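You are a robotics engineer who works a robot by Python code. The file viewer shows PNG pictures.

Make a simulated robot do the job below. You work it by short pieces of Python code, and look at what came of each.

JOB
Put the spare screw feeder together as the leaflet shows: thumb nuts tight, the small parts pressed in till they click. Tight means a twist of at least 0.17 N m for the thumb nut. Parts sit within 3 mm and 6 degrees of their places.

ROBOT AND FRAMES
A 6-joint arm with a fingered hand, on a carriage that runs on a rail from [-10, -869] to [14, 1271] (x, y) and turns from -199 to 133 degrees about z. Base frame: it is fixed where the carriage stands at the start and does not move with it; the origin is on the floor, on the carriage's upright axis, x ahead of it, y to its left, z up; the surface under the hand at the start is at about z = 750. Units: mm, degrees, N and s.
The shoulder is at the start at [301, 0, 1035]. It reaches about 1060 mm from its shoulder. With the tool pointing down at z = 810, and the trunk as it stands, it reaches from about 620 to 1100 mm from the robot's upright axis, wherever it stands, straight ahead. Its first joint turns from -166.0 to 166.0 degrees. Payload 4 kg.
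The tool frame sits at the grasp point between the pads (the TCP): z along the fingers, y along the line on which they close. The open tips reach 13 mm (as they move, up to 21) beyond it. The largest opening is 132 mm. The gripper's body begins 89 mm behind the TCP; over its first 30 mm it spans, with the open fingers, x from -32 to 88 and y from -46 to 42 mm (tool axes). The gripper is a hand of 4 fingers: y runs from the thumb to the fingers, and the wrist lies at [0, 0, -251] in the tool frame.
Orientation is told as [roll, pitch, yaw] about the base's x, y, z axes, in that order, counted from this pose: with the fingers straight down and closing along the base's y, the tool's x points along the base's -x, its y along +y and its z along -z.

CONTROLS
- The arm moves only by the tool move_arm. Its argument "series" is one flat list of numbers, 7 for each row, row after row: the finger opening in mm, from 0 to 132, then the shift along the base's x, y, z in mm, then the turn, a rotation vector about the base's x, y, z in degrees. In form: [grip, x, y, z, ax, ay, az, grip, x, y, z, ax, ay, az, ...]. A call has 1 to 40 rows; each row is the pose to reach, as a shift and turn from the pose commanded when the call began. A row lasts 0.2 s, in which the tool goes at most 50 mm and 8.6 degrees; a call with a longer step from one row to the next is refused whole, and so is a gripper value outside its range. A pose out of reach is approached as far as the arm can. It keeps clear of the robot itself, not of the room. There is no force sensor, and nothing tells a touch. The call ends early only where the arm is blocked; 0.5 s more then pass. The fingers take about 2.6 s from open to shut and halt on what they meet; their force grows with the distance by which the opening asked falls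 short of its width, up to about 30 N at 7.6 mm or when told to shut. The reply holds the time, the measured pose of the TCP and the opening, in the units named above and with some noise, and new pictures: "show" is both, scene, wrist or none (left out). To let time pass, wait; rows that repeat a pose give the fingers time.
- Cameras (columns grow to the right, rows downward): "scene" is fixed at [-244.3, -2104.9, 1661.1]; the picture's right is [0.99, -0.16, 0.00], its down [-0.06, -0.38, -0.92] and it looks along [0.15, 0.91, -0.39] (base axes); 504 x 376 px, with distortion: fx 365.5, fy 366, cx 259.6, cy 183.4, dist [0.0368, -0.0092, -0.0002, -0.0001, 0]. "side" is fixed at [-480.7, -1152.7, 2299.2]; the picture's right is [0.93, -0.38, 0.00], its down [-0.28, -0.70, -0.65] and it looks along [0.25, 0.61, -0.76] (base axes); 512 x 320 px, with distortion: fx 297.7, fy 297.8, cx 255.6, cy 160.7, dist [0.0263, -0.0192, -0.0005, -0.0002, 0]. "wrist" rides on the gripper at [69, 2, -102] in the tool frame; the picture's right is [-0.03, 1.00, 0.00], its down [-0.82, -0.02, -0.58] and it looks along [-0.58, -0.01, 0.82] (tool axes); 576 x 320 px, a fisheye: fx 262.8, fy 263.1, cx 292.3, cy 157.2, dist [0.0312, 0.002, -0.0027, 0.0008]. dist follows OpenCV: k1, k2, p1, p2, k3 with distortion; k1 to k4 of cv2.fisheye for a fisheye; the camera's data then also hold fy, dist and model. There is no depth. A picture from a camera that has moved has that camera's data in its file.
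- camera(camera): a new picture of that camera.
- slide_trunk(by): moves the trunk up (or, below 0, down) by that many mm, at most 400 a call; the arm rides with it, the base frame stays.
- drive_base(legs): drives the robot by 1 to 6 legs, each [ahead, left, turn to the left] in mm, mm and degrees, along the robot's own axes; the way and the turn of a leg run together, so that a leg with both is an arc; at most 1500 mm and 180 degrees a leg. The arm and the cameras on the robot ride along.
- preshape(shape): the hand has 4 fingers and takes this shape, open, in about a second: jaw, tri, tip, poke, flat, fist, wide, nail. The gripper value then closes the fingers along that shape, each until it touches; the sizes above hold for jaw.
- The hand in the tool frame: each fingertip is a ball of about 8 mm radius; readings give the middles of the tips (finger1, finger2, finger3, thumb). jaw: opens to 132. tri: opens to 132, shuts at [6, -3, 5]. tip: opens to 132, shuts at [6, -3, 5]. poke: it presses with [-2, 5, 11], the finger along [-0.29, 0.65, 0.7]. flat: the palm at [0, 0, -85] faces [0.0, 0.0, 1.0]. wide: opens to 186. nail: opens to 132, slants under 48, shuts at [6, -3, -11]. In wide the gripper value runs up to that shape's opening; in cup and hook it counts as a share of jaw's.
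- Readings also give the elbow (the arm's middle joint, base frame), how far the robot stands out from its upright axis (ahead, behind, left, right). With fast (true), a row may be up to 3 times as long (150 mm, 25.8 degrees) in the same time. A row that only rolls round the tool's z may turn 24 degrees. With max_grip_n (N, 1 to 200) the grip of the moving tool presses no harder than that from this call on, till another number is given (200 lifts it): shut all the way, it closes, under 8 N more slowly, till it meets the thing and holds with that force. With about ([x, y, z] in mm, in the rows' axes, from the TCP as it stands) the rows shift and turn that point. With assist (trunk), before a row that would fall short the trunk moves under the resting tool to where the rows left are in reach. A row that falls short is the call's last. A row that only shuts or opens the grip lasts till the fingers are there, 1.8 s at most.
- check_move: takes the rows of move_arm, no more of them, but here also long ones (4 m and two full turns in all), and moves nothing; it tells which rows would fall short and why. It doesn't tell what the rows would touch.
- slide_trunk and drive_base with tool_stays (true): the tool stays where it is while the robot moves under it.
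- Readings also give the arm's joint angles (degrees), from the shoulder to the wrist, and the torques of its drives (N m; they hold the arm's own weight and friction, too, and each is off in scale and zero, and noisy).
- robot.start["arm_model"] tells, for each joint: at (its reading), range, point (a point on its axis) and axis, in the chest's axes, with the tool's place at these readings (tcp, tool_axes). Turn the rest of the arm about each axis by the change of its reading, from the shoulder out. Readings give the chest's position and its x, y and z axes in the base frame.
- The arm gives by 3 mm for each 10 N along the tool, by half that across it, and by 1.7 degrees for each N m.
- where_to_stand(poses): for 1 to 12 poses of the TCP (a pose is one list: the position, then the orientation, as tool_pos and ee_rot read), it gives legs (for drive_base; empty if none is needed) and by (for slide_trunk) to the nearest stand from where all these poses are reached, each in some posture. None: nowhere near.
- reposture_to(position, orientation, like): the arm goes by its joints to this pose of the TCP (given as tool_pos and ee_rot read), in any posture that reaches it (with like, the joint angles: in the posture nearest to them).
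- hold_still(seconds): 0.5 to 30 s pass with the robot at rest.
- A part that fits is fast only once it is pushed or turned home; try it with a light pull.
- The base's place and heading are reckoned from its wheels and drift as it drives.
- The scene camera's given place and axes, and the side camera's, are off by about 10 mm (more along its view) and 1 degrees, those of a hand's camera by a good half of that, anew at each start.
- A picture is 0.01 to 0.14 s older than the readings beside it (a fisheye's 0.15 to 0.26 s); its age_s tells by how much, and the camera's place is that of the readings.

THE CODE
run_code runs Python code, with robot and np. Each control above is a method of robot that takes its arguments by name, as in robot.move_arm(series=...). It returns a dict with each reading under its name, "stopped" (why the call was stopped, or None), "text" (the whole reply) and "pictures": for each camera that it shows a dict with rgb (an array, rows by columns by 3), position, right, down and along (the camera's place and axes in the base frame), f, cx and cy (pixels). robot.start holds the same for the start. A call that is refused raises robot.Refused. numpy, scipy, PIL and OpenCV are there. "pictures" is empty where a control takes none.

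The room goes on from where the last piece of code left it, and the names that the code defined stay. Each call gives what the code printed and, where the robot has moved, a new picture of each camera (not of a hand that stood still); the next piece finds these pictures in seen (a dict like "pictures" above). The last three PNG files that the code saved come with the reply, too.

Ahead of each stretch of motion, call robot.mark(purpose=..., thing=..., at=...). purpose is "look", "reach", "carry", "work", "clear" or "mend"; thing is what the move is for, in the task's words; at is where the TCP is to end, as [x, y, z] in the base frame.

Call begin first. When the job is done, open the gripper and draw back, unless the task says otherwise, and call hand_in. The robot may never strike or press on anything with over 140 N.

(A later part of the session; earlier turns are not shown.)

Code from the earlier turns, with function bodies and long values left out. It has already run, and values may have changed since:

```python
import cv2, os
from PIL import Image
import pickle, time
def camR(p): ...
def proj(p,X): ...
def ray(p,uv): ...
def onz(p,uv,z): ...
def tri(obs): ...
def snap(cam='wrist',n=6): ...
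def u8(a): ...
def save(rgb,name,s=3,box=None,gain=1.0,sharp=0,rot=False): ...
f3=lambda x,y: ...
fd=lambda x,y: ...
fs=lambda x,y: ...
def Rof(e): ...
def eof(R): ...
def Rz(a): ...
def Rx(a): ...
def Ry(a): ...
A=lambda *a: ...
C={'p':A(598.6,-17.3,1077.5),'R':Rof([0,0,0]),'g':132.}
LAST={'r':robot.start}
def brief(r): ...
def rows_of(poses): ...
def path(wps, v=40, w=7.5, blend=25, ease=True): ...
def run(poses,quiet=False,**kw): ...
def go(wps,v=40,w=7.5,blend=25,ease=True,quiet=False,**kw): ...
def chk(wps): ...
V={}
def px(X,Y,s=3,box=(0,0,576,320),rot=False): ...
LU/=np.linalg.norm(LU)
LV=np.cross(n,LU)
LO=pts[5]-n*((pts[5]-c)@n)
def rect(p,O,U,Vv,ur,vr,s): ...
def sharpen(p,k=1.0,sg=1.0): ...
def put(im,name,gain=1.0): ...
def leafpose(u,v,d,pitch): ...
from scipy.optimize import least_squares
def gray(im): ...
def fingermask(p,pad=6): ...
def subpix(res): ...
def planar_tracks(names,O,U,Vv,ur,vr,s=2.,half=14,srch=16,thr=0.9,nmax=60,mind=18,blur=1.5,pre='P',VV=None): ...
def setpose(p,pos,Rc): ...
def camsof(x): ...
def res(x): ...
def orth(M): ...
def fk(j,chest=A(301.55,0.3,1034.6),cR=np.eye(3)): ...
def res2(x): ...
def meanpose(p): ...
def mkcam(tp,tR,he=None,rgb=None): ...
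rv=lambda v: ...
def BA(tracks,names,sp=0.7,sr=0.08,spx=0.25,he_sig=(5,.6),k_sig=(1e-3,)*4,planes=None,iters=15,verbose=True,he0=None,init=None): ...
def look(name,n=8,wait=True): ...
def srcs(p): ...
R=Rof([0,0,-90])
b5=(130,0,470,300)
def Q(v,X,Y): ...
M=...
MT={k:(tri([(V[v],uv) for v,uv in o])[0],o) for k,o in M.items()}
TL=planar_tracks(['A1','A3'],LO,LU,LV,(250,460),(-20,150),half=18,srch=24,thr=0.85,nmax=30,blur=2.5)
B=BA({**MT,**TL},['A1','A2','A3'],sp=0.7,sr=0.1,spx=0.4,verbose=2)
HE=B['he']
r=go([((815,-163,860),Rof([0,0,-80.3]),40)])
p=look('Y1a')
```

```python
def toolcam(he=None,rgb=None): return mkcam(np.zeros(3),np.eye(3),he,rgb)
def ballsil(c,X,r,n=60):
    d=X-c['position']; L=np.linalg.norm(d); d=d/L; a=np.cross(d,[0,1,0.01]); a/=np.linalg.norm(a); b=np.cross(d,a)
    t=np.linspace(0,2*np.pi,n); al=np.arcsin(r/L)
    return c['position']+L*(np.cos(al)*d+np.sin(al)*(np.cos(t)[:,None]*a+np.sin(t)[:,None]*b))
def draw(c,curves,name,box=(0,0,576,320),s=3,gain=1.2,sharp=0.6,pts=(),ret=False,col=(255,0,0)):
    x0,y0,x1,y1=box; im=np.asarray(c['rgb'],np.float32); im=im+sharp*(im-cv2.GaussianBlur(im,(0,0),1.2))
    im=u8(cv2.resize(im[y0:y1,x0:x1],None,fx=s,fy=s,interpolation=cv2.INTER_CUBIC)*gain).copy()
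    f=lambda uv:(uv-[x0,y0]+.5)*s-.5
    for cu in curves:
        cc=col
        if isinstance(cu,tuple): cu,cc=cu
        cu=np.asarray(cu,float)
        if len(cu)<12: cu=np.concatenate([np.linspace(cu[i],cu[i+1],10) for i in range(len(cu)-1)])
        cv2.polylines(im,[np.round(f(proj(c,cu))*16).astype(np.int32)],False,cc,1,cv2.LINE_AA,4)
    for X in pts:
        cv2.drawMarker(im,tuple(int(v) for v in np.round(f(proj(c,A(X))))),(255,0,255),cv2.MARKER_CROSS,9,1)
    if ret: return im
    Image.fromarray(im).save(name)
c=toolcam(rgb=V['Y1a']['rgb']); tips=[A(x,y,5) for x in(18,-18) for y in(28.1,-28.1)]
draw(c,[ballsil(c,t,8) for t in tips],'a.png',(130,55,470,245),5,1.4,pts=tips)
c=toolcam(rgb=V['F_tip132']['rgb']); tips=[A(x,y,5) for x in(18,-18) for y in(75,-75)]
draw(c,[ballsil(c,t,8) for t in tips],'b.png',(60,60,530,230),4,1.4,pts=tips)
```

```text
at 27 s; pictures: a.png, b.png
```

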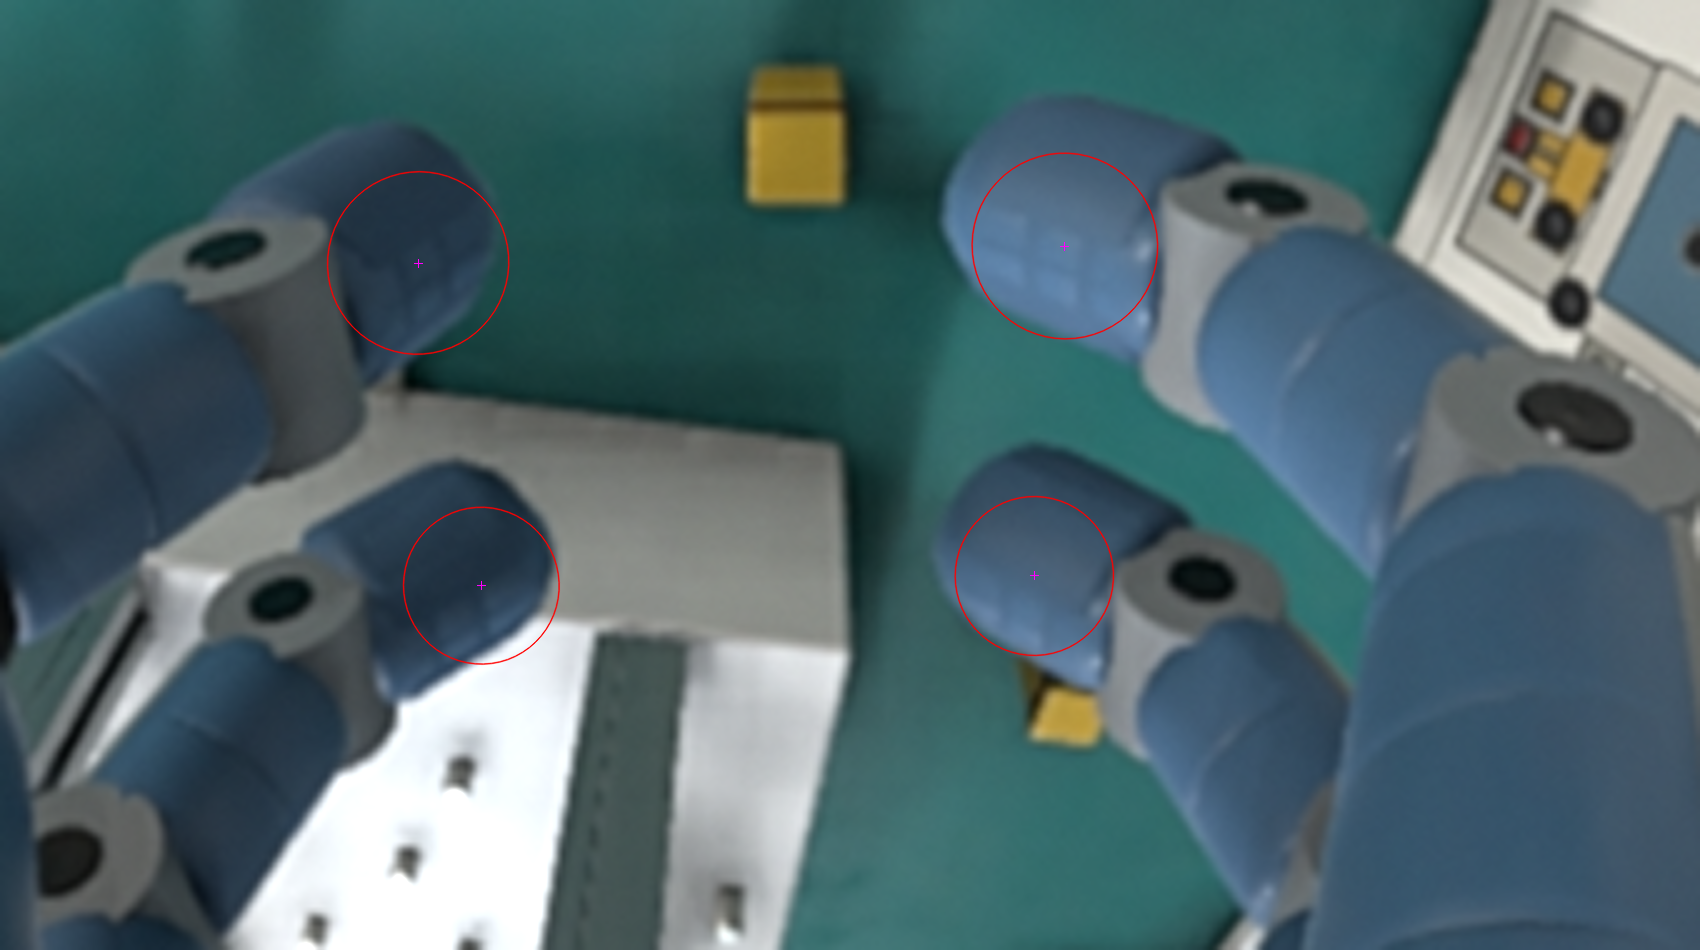

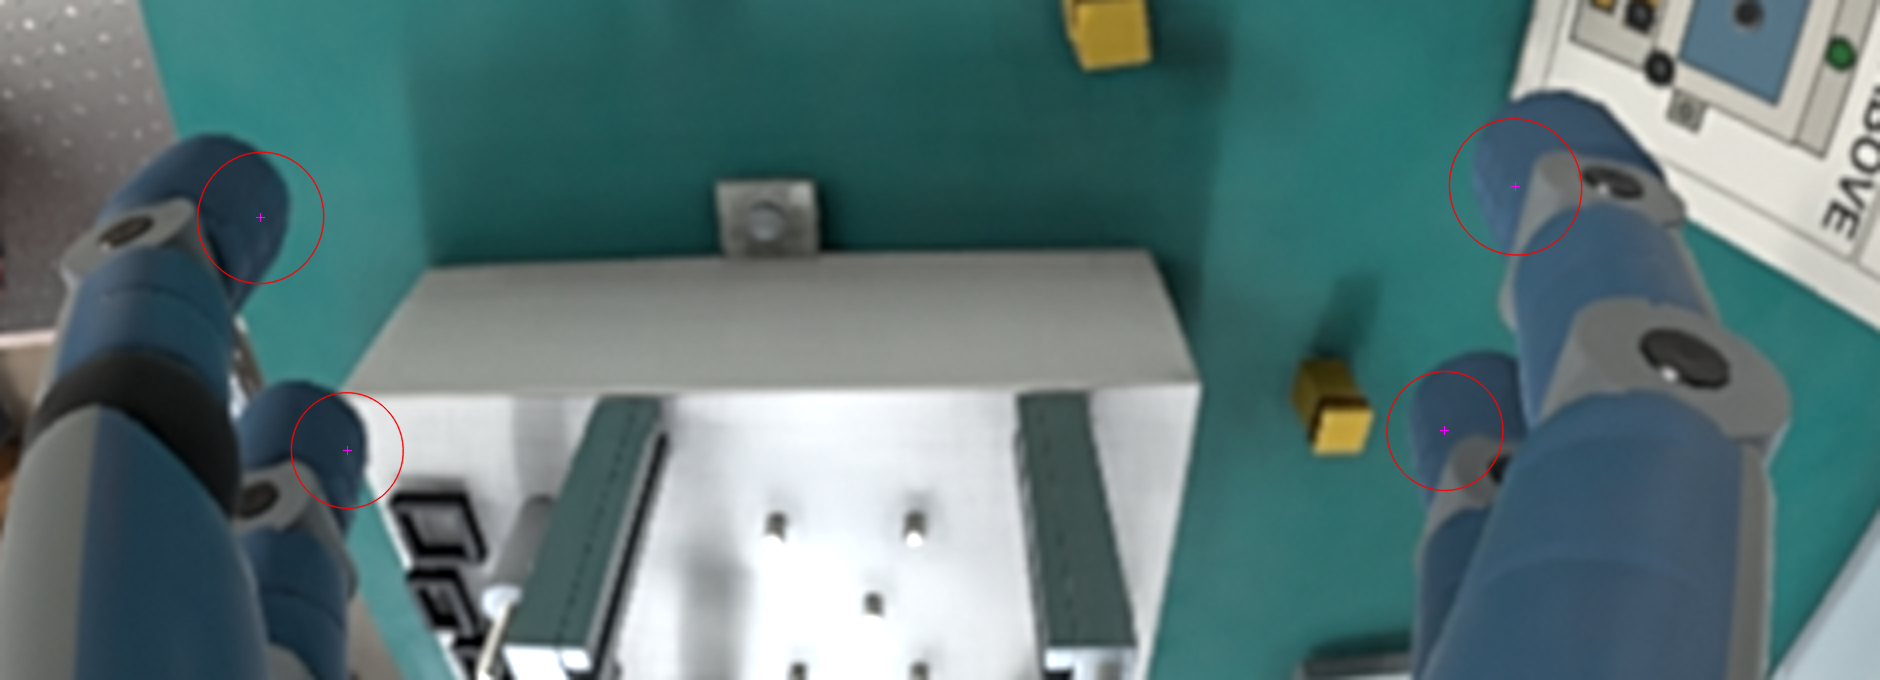

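```python
c=toolcam()
bA=(130,55,470,245); bB=(60,60,530,230)
dA={'nl':px(226,249,5,bA),'nr':px(1267,198,5,bA),'fl':px(281,599,5,bA),'fr':px(1202,579,5,bA),'mnr':px(1576,418,5,bA),'mfl':px(68,860,5,bA)}
dB={'nl':px(126,233,4,bB),'nr':px(1612,183,4,bB),'fl':px(259,498,4,bB),'mnr':px(1685,358,4,bB)}
def rr(x):
    he={'t':A(HE['t'][0],x[0],HE['t'][2]),'R':HE['R']@rv(x[1:4]).T,'k':np.zeros(4)}; c=toolcam(he); o=[]
    xd,y,z,y2,z2=x[4:9]
    for k,X in(('nl',(xd+18,-y,z)),('nr',(xd+18,y,z)),('fl',(xd-18,-y,z)),('fr',(xd-18,y,z))): o+=list(proj(c,A(X))-dA[k])
    for k,X in(('nl',(xd+18,-y2,z2)),('nr',(xd+18,y2,z2)),('fl',(xd-18,-y2,z2))): o+=list(proj(c,A(X))-dB[k])
    return np.array(o+list(x[1:4]/A(.2,.2,.4)*.3))
s=least_squares(rr,[6,0,0,0,10,42,-8,85,-10]); print(s.x,s.fun)
def onx(c,uv,x):
    r=ray(c,uv); return c['position']+r*(x-c['position'][0])/r[0]
for k,x in(('mnr',30),('mfl',-6)): print(k,onx(c,dA[k],x))
print('B mnr',onx(c,dB['mnr'],30))
```

```text
[  4.19  -1.37   0.45  -0.19   9.29  41.51  -6.3   75.96 -13.21] [-4.52 -1.51 -0.57  1.49  4.05  0.27 -0.33 -1.02  2.9  -0.08  0.98  0.34 -1.92  0.35 -2.05  0.67 -0.14]
mnr [ 30.    48.07 -42.92]
mfl [ -6.   -49.68 -42.63]
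B mnr [ 30.    57.41 -48.38]
at 27 s; pictures: none, as the robot has not moved
```

```python
from scipy.ndimage import map_coordinates
def box(c,h,R=np.eye(3),use=True): return ('b',A(c),A(h),R,use)
def cyl(c,r,hh,R=np.eye(3),use=True): return ('c',A(c),A(r,r,hh),R,use)
def bx(x0,x1,y0,y1,z0,z1,use=True): return box(((x0+x1)/2,(y0+y1)/2,(z0+z1)/2),(abs(x1-x0)/2,abs(y1-y0)/2,abs(z1-z0)/2),use=use)
def cz(x,y,r,z0,z1,use=True): return cyl((x,y,(z0+z1)/2),r,abs(z1-z0)/2,use=use)
def xf(prims,t,R): return [(k,t+R@c,h,R@Q,u) for k,c,h,Q,u in prims]
def occl(prims,o,X,eps=0.6):
    d=X-o; L=np.linalg.norm(d,axis=1); d=d/L[:,None]; hit=np.zeros(len(X),bool)
    for k,c,h,Q,u in prims:
        h=np.maximum(h-0.08,0.02); ol=(o-c)@Q/h; dl=d@Q/h; dl=np.where(abs(dl)<1e-9,1e-9,dl)
        t1=(-1-ol)/dl; t2=(1-ol)/dl; lo=np.minimum(t1,t2); hi=np.maximum(t1,t2)
        if k=='b': tn=lo.max(1); tf=hi.min(1)
        else:
            a=(dl[:,:2]**2).sum(1); b=dl[:,:2]@ol[:2]; cc=(ol[:2]**2).sum()-1; ds=b*b-a*cc; sq=np.sqrt(np.maximum(ds,0))
            tn=np.maximum((-b-sq)/a,lo[:,2]); tf=np.where(ds>0,np.minimum((-b+sq)/a,hi[:,2]),-1e9)
        hit|=(tn<tf)&(tf>0)&(tn<L-eps)
    return hit
def finger2d(y,z):
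    # joints of one finger in its plane (outward y, z), from its tip
    B0=A(28,-90); l=(51,38.3,18.1)
    def ch(q):
        a1=q[0]; a2=a1-q[1]; a3=a2-(28.4+0.345*q[1]); P=[B0]
        for a,ll in zip((a1,a2,a3),l): P.append(P[-1]+ll*A(np.sin(np.radians(a)),np.cos(np.radians(a))))
        return np.array(P)
    s=least_squares(lambda q:ch(q)[-1]-(y,z),[25,35]); P=ch(s.x); P[-1]=(y,z); return P
def handcaps(tips):
    out=[]
    for t,sg in zip(tips,(1,1,-1,-1)):
        P=finger2d(sg*t[1],t[2]); x=18*np.sign(t[0]); P3=[A(x,sg*p[0],p[1]) for p in P]
        out+=[(P3[0],P3[1],11),(P3[1],P3[2],9.5),(P3[2],P3[3],8.3)]
    return out
def fmask(tips,pad=3.5):
    c=toolcam(); m=np.zeros((320,576),np.uint8)
    for a,b,r in handcaps(tips):
        for t in np.linspace(0,1,7):
            cv2.fillPoly(m,[np.round(proj(c,ballsil(c,a+(b-a)*t,r+pad,20))).astype(np.int32)],1)
    yy,xx=np.mgrid[:320,:576]; m[np.hypot(xx-292,yy-157)>288]=1; m[:3]=1;m[-3:]=1;m[:,:3]=1;m[:,-3:]=1
    return m>0
def samples(prims,c,step=2.0,extra=()):
    I=[];Lc=[];Tn=[]; o=c['position']
    for i,(k,ce,h,Q,u) in enumerate(prims):
        if u is False: continue
        ol=(o-ce)@Q/h; st=step*max(1,np.linalg.norm(o-ce)/170)
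        if k=='b':
            for ax in range(3):
                a,b=[j for j in range(3) if j!=ax]; n=int(np.clip(2*h[ax]/st,0,30))
                if n<1: continue
                for sa in(-1,1):
                    for sb in(-1,1):
                        if ol[a]*sa<1 and ol[b]*sb<1: continue
                        for t in (np.arange(n)+.5)/n*2-1:
                            l=np.zeros(3); l[ax]=t*max(0.3,1-0.7/h[ax]); l[a]=sa; l[b]=sb
                            if u=='top' and l[2]<.999: continue
                            if u=='nobot' and l[2]<-.999: continue
                            I.append(i);Lc.append(l);Tn.append(Q[:,ax])
        else:
            n=int(np.clip(2*np.pi*h[0]/st,10,40))
            for sz in((1,) if u in('top','nobot') else (-1,1)):
                for f in np.arange(n)/n*2*np.pi:
                    l=A(np.cos(f),np.sin(f),sz)
                    if ol[2]*sz<1 and ol[:2]@l[:2]<1: continue
                    I.append(i);Lc.append(l);Tn.append(Q@A(-np.sin(f),np.cos(f),0))
            rr_=np.hypot(*ol[:2]); n=int(np.clip(2*h[2]/st,0,15))
            if rr_>1.05 and u!='top':
                for sg in(-1,1):
                    f=np.arctan2(ol[1],ol[0])+sg*np.arccos(1/rr_)
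                    for t in (np.arange(n)+.5)/max(n,1)*2-1: I.append(i);Lc.append(A(np.cos(f),np.sin(f),t));Tn.append(Q[:,2])
    I=np.array(I);Lc=np.array(Lc);Tn=np.array(Tn); X=wpts(prims,I,Lc)
    ok=~occl(list(prims)+list(extra),o,X)
    return I[ok],Lc[ok],Tn[ok]
def wpts(prims,I,Lc):
    ce=np.array([p[1] for p in prims]); M_=np.array([p[3]*p[2] for p in prims])
    return ce[I]+np.einsum('nab,nb->na',M_[I],Lc)
def prep(v):
    if 'lin' not in v:
        v['lin']=cv2.GaussianBlur(np.asarray(v['rgb'],np.float32),(0,0),0.5); v['mask']=fmask(v.get('tips') or robot.start['fingertips'])
    return v
def assoc(prims,c,v,rad=3.,extra=(),gmin=3.,step=2.0,usemask=True):
    I,Lc,Tn=samples(prims,c,step,extra); X=wpts(prims,I,Lc); uv=proj(c,X); t=proj(c,X+.2*Tn)-uv; tl=np.linalg.norm(t,axis=1); t/=np.maximum(tl,1e-9)[:,None]; n=np.stack([-t[:,1],t[:,0]],1)
    ok=(uv[:,0]>4)&(uv[:,0]<571)&(uv[:,1]>4)&(uv[:,1]<315)&(tl>0.03)
    if usemask: ok[ok]&=~v['mask'][np.round(uv[ok,1]).astype(int),np.round(uv[ok,0]).astype(int)]
    I,Lc,uv,n,t=I[ok],Lc[ok],uv[ok],n[ok],t[ok]
    if not len(I): return I,Lc,uv,n,np.zeros(0)
    s=np.arange(-rad-.75,rad+.76,.25); P=uv[:,None,None]+s[None,:,None,None]*n[:,None,None]+A(-.8,0,.8)[None,None,:,None]*t[:,None,None]
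    pr=cv2.remap(v['lin'],P[...,0].reshape(len(I),-1).astype(np.float32),P[...,1].reshape(len(I),-1).astype(np.float32),cv2.INTER_CUBIC).reshape(len(I),len(s),3,3).mean(2)
    g=np.sqrt(((pr[:,4:]-pr[:,:-4])**2).mean(2)); s=s[2:-2]
    pk=np.zeros_like(g,bool); pk[:,1:-1]=(g[:,1:-1]>=g[:,:-2])&(g[:,1:-1]>=g[:,2:])
    sc=np.where(pk,np.sqrt(g)*np.exp(-.5*(s/(rad*.7))**2),0); k=sc.argmax(1); ar=np.arange(len(I)); ok=(sc[ar,k]>0)&(g[ar,k]>gmin); k=np.clip(k,1,len(s)-2)
    den=g[ar,k-1]-2*g[ar,k]+g[ar,k+1]; d=s[k]+.25*np.clip((g[ar,k-1]-g[ar,k+1])/(2*np.minimum(den,-1e-6)),-1,1)
    w=np.minimum(1,g[ar,k]/14)
    return I[ok],Lc[ok],(uv+d[:,None]*n)[ok],n[ok],w[ok]
def outline(prims,c,name,box_=(0,0,576,320),s=3,gain=1.2,extra=(),ret=False,pts=()):
    I,Lc,Tn=samples(prims,c,0.8,extra); X=wpts(prims,I,Lc)
    im=draw(c,[],name,box_,s,gain,ret=True,pts=pts); uv=(proj(c,X)-box_[:2]+.5)*s-.5
    for u in uv: cv2.circle(im,(int(u[0]*16),int(u[1]*16)),14,(255,0,0),-1,cv2.LINE_AA,4)
    if ret: return im
    Image.fromarray(im).save(name)
# feeder frame: origin at the middle of the top's front edge, x to the rear, y to the robot's left
G=dict(x=643.,y=-298.,z=803.7,yaw=-0.45,L=196.,W=64.,H=59.,sx=17.,sy=27.,so=10.3,sh=5.,si=7.3,rx=10.,rox=7.,roy=10.3,ox=45.5,oy=27.5,orad=7.,oh=32.,st=51.,sr=2.,px0=67.,px1=172.,py=63.,pw=15.,pd=15.,ph=71.,ps=9.,pg=4.,psd=5.)
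def feeder_local(g):
    P=[bx(0,g['L'],-g['W'],g['W'],-g['H'],0)]
    def sock(x,y,ax,ay):
        w=g['so']-g['si']
        return [bx(x-ax,x+ax,y-ay,y+ay,0,g['sh']-.0)]
    for s in(-1,1):
        P+=sock(g['sx'],s*g['sy'],g['so'],g['so'])
        P+=[cz(g['ox'],s*g['oy'],g['orad'],0,g['oh']),cz(g['ox'],s*g['oy'],g['sr'],g['oh'],g['st'],use=False)]
        P+=[bx(g['px0'],g['px0']+g['pd'],s*g['py'],s*(g['py']-g['pw']),0,g['ph']),bx(g['px1'],g['px1']-g['pd'],s*g['py'],s*(g['py']-g['pw']),0,g['ph'])]
    P+=sock(g['rx'],0,g['rox'],g['roy'])
    return P
def feeder(g): return xf(feeder_local(g),A(g['x'],g['y'],g['z']),Rz(g['yaw']))
CV={k:mkcam(*meanpose(V[k]),rgb=V[k]['rgb']) for k in('A1','A2','A3','Y1a')}; CV.update(B['cams'])
outline(feeder(G),CV['A2'],'a.png',(170,70,430,320),6); outline(feeder(G),CV['A3'],'b.png',(130,100,390,320),6)
```

```text
at 27 s; pictures: a.png, b.png
```

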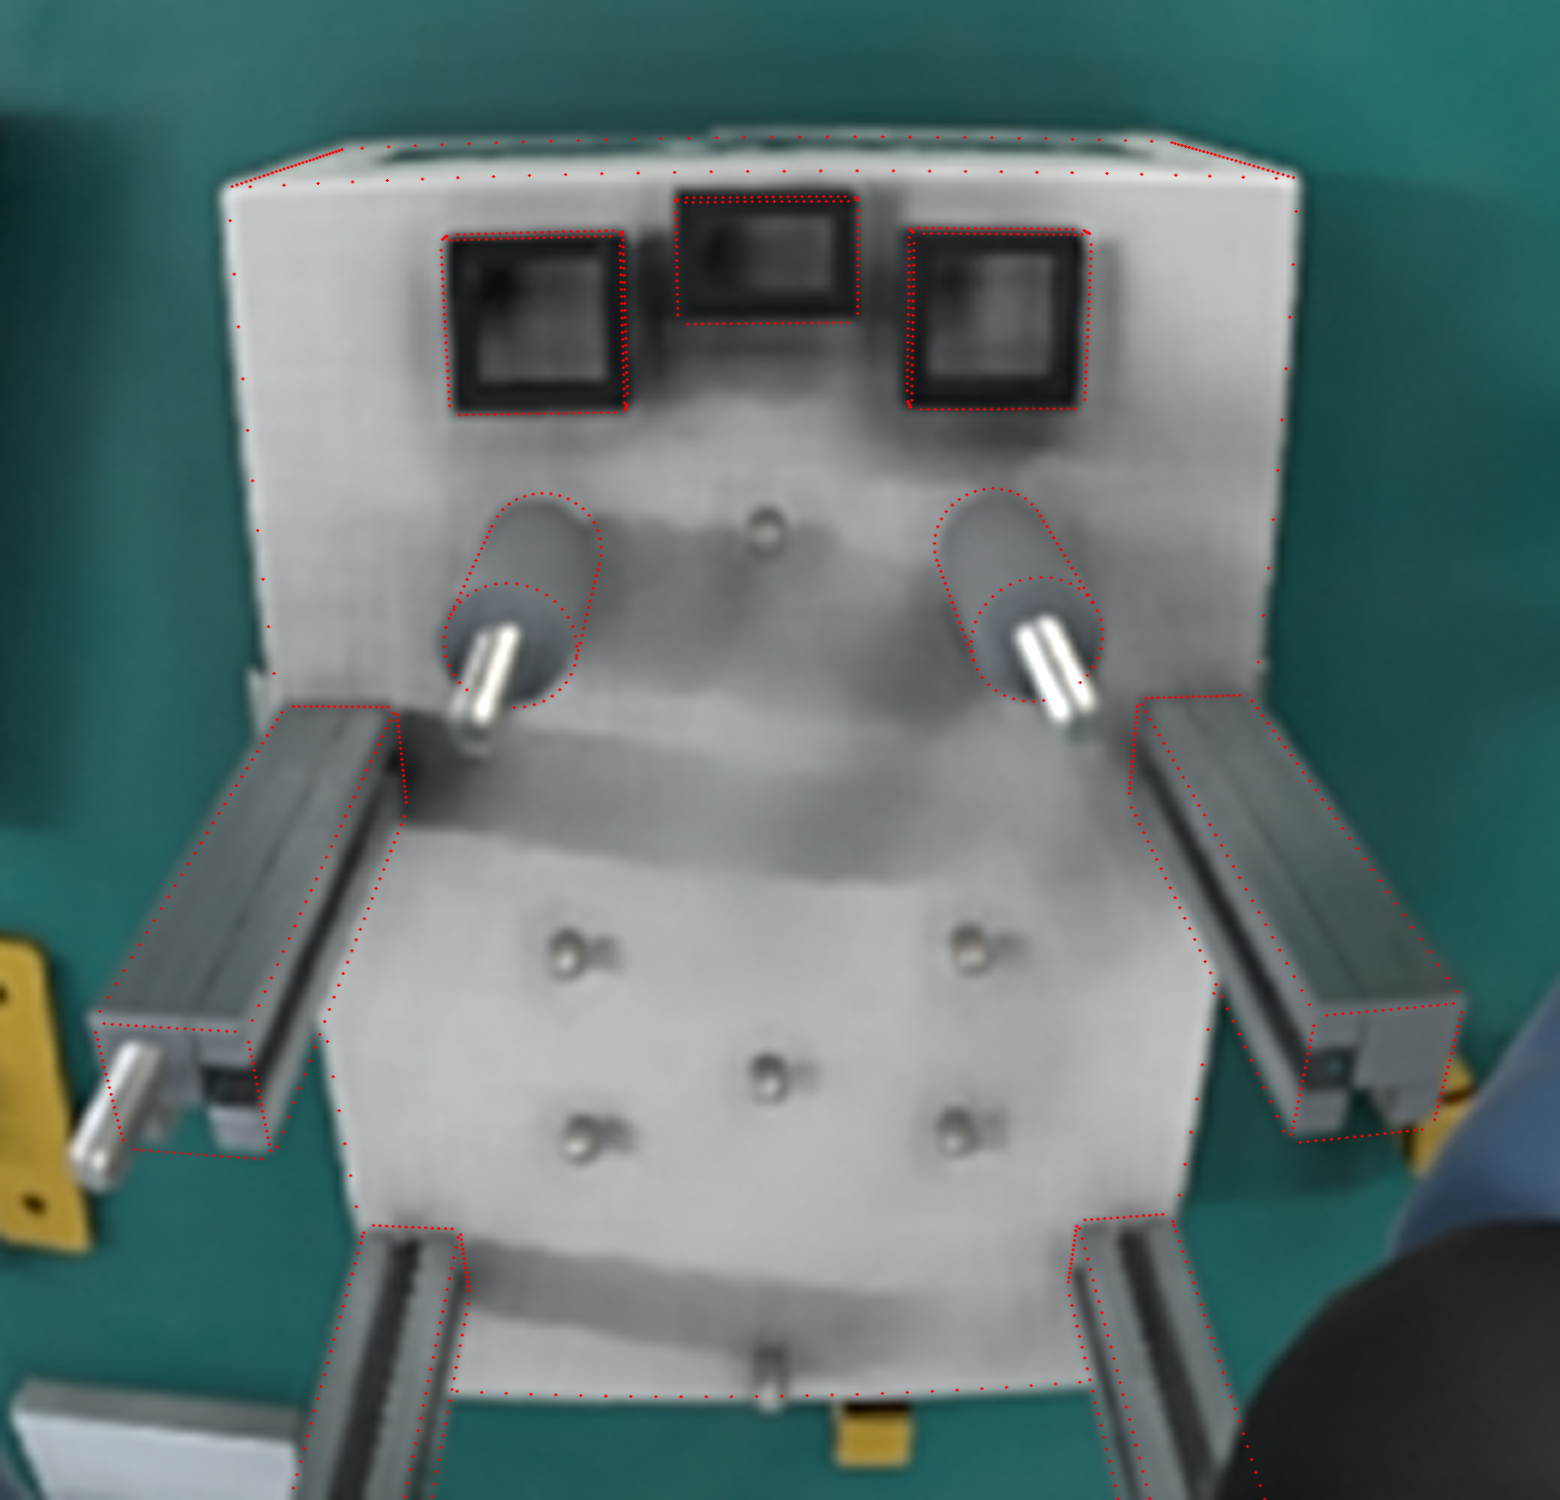

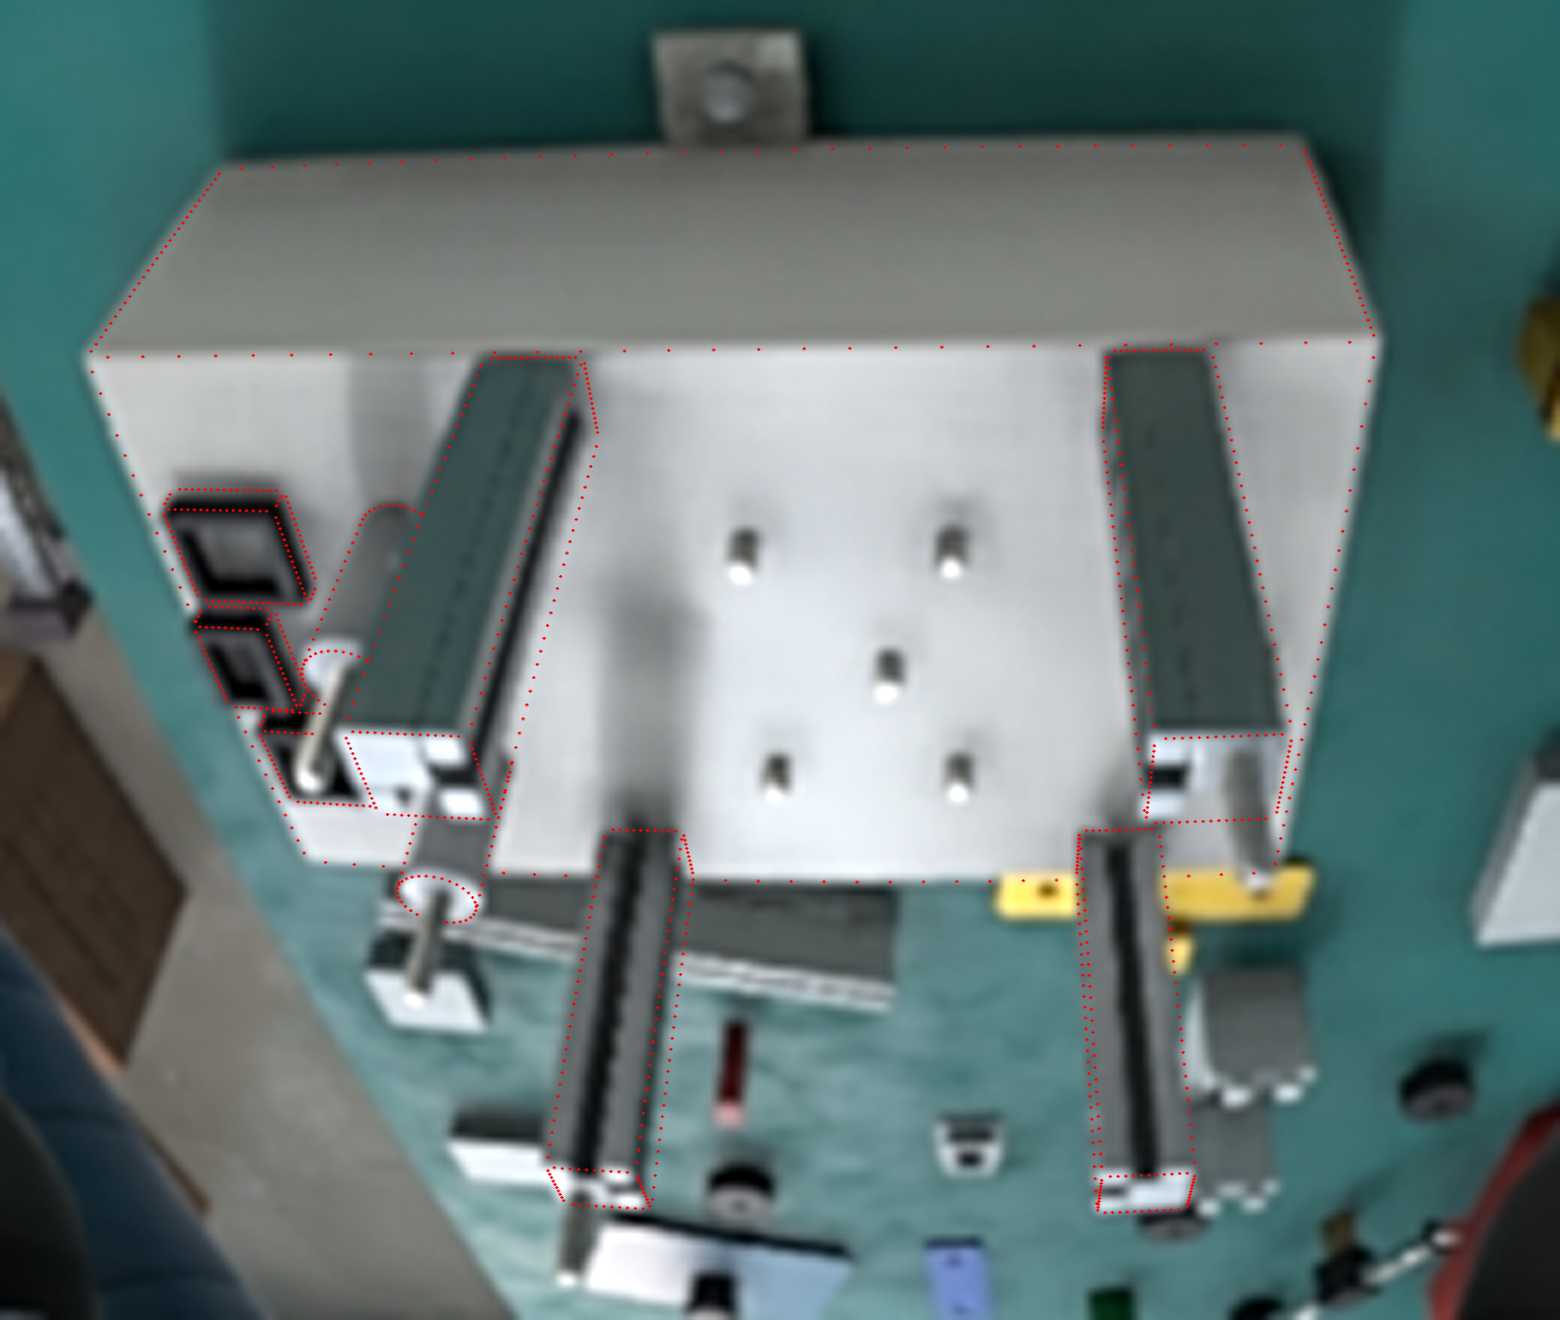

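```python
def post(g,x0,sx,sy):
    X=lambda a:x0+sx*a; Y=lambda a:sy*(g['py']-a); l,c,w,h=g['pl'],g['pc'],g['pw'],g['ph']
    return [bx(X(0),X(c),Y(0),Y(c),0,h,False),bx(X(0),X(l),Y(0),Y(w),0,h),bx(X(0),X(w),Y(0),Y(l),0,h),bx(X(c),X(w),Y(c),Y(w),0,h)]
def sock(g,x,y,ax,ay):
    w=g['sw']; h=g['sh']
    return [bx(x-ax,x-ax+w,y-ay,y+ay,0,h,'nobot'),bx(x+ax-w,x+ax,y-ay,y+ay,0,h,'nobot'),bx(x-ax,x+ax,y-ay,y-ay+w,0,h,'nobot'),bx(x-ax,x+ax,y+ay-w,y+ay,0,h,'nobot')]
def feeder_local(g):
    P=[bx(0,g['L'],-g['W'],g['W'],-g['H'],0)]
    for s in(-1,1):
        P+=sock(g,g['sx'],s*g['sy'],g['so'],g['so'])
        P+=[cz(g['ox'],s*g['oy'],g['orad'],0,g['oh']),cz(g['ox'],s*g['oy'],g['sr'],g['oh'],g['st'],use=False)]
        P+=post(g,g['px0'],1,s)+post(g,g['px1'],-1,s)
        P+=[bx(g['L']/2-10,g['L']/2+10,s*g['W'],s*(g['W']+g['ew']),-g['H'],-g['H']+g['eh'],False)]
    P+=sock(g,g['rx'],0,g['rox'],g['roy'])
    return P
G.update(pl=3.7,pc=9.,sw=2.8,ew=20.,eh=3.,H=62.,so=10.1,L=197.)
def fit(model,g,free,views,he_free=False,pose_sig=(0.7,0.1),rads=(3.5,2.5,1.8,1.5),prior=None,cams=None,verbose=True,extra=None,pts=None,spx=0.5,step=2.0,usemask=True):
    # cams: fixed cameras by name (then no pose is fitted for them)
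    g=dict(g); prior=prior or {}; cams=cams or {}; fv=[k for k in views if k not in cams]; mp={k:meanpose(V[k]) for k in fv}; nf=len(free)
    x=np.concatenate([[g[k] for k in free],np.zeros(6+6*len(fv))]); x00=x.copy()
    sig=np.array([prior.get(k,8.) for k in free]+([4]*3+[.5]*3 if he_free else [1e-3]*6)+([pose_sig[0]]*3+[pose_sig[1]]*3)*len(fv))
    he0=HE
    heof=lambda x:{'t':he0['t']+x[nf:nf+3],'R':he0['R']@rv(x[nf+3:nf+6]).T,'k':he0['k']}
    def cam(x,k):
        if k in cams: return cams[k]
        i=nf+6+6*fv.index(k); return mkcam(mp[k][0]+x[i:i+3],rv(x[i+3:i+6])@mp[k][1],heof(x),V[k]['rgb'])
    gof=lambda x:{**g,**dict(zip(free,x[:nf]))}
    mo=(lambda gg,k:model(gg,k)) if model.__code__.co_argcount==2 else None
    def prs(x):
        gg=gof(x)
        if mo: return {k:mo(gg,k) for k in views}
        P=model(gg); return {k:P for k in views}
    for rad in rads:
        P=prs(x); AS={k:assoc(P[k],cam(x,k),prep(V[k]),rad,(extra(k) if callable(extra) else extra) or (),step=step,usemask=usemask) for k in views}
        def rview(x,k,P): 
            I,Lc,uv,n,w=AS[k]
            return ((proj(cam(x,k),wpts(P[k],I,Lc))-uv)*n).sum(1) if len(I) else np.zeros(0)
        off=np.cumsum([0]+[len(AS[k][0]) for k in views]); w0=np.concatenate([AS[k][4] for k in views])
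        for it in range(2):
            P=prs(x); r0=np.concatenate([rview(x,k,P) for k in views]); J=np.zeros((len(r0),len(x)))
            for j in range(len(x)):
                if sig[j]<2e-3: continue
                y=x.copy(); y[j]+=.01; Pj=prs(y) if j<nf else P
                for i,k in enumerate(views):
                    if j>=nf+6 and fv[(j-nf-6)//6]!=k: continue
                    J[off[i]:off[i+1],j]=(rview(y,k,Pj)-r0[off[i]:off[i+1]])/.01
            w=w0/(1+(r0/(rad*.3))**2)/spx**2*0.3
            H=J.T@(J*w[:,None])+np.diag(1/sig**2); gr=J.T@(w*r0)+(x-x00)/sig**2
            if pts:
                fp=lambda x:pts(gof(x),{k:cam(x,k) for k in views},heof(x)); e=fp(x); Jp=np.zeros((len(e),len(x)))
                for j in range(len(x)):
                    if sig[j]>2e-3: y=x.copy(); y[j]+=.01; Jp[:,j]=(fp(y)-e)/.01
                wp=1/(1+(e/3)**2); H+=Jp.T@(Jp*wp[:,None]); gr+=Jp.T@(wp*e)
            x=x-np.linalg.solve(H,gr)
    sd=np.sqrt(np.diag(np.linalg.inv(H))); gg=gof(x)
    if verbose:
        print(' '.join(f'{k}={gg[k]:.2f}({sd[i]:.2f})' for i,k in enumerate(free)))
        if he_free: print('HE',heof(x)['t'],sd[nf:nf+3],x[nf+3:nf+6],sd[nf+3:nf+6])
        for i,k in enumerate(views):
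            rr_=r0[off[i]:off[i+1]]; j=nf+6+6*fv.index(k) if k in fv else None
            print('  ',k,len(rr_),'med',np.median(abs(rr_)).round(2) if len(rr_) else '',x[j:j+6] if j else '')
    return dict(g=gg,he=heof(x),cams={k:cam(x,k) for k in views})
def yellow(g,n):
    return [box((g[n+'x'],g[n+'y'],g['z']-g['H']+g['yh']/2),(g['yw'],g['yw'],g['yh']/2),Rz(g[n+'a']))]
G.update(y1x=822.4,y1y=-168.8,y1a=9.7,y2x=894.8,y2y=-277.2,y2a=0.,yw=7.,yh=26.)
scene0=lambda g:feeder(g)+yellow(g,'y1')+yellow(g,'y2')
fr=[k for k in G if k not in('si','pd','ps','pg','psd','ew','eh','sr','st')]
t0=time.time()
F0=fit(lambda g:feeder(g),G,['x','y','z','yaw','L','W','H'],['A1','A2','A3','Y1a'],rads=(5,4,3))
F=fit(scene0,F0['g'],fr,['A1','A2','A3','Y1a'],he_free=True,rads=(3,2.5,2,1.5,1.5)); print(time.time()-t0)
outline(scene0(F['g']),F['cams']['A2'],'a.png',(170,70,430,320),6); outline(scene0(F['g']),F['cams']['A3'],'b.png',(130,40,420,320),5);outline(scene0(F['g']),F['cams']['Y1a'],'c.png',(130,40,420,320),5)
```

```text
x=642.31(0.36) y=-298.36(0.38) z=803.70(0.37) yaw=-0.37(0.06) L=197.53(0.11) W=64.50(0.09) H=60.73(0.38)
   A1 863 med 0.59 [-0.82 -0.35  0.69  0.08  0.08 -0.13]
   A2 1145 med 0.51 [ 0.35 -0.11 -0.33  0.01  0.08 -0.01]
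   A3 1116 med 0.52 [ 0.2  -0.39 -0.23 -0.07  0.04  0.05]
   Y1a 296 med 0.23 [ 0.27  0.85 -0.13 -0.   -0.05  0.1 ]
x=643.89(1.13) y=-297.17(1.07) z=808.28(2.70) yaw=-0.47(0.29) L=196.10(1.07) W=63.95(0.35) H=60.22(0.49) sx=16.95(0.17) sy=25.77(0.17) so=10.31(0.09) sh=5.45(0.26) rx=9.30(0.17) rox=7.39(0.13) roy=10.05(0.17) ox=46.12(0.31) oy=27.99(0.19) orad=6.88(0.09) oh=30.25(0.41) px0=65.71(0.39) px1=170.84(0.93) py=62.57(0.34) pw=14.81(0.09) ph=70.11(0.42) pl=5.19(0.08) pc=9.84(0.09) sw=3.03(0.12) y1x=822.37(0.89) y1y=-169.03(0.86) y1a=9.92(1.24) y2x=894.91(0.76) y2y=-277.02(0.73) y2a=-1.49(2.22) yw=7.20(0.09) yh=25.13(0.50)
HE [  63.72    7.48 -100.47] [1.12 1.11 2.41] [-0.07 -0.13  0.07] [0.07 0.08 0.29]
   A1 849 med 0.28 [-0.36 -0.14  0.05  0.03  0.02 -0.02]
   A2 1097 med 0.19 [ 0.33  0.09 -0.26 -0.01 -0.02  0.03]
   A3 1172 med 0.27 [-0.05 -0.35  0.07  0.01  0.02  0.  ]
   Y1a 345 med 0.14 [ 0.06  0.4   0.11 -0.01 -0.01 -0.02]
5.511050701141357
at 27 s; pictures: a.png, b.png, c.png
```

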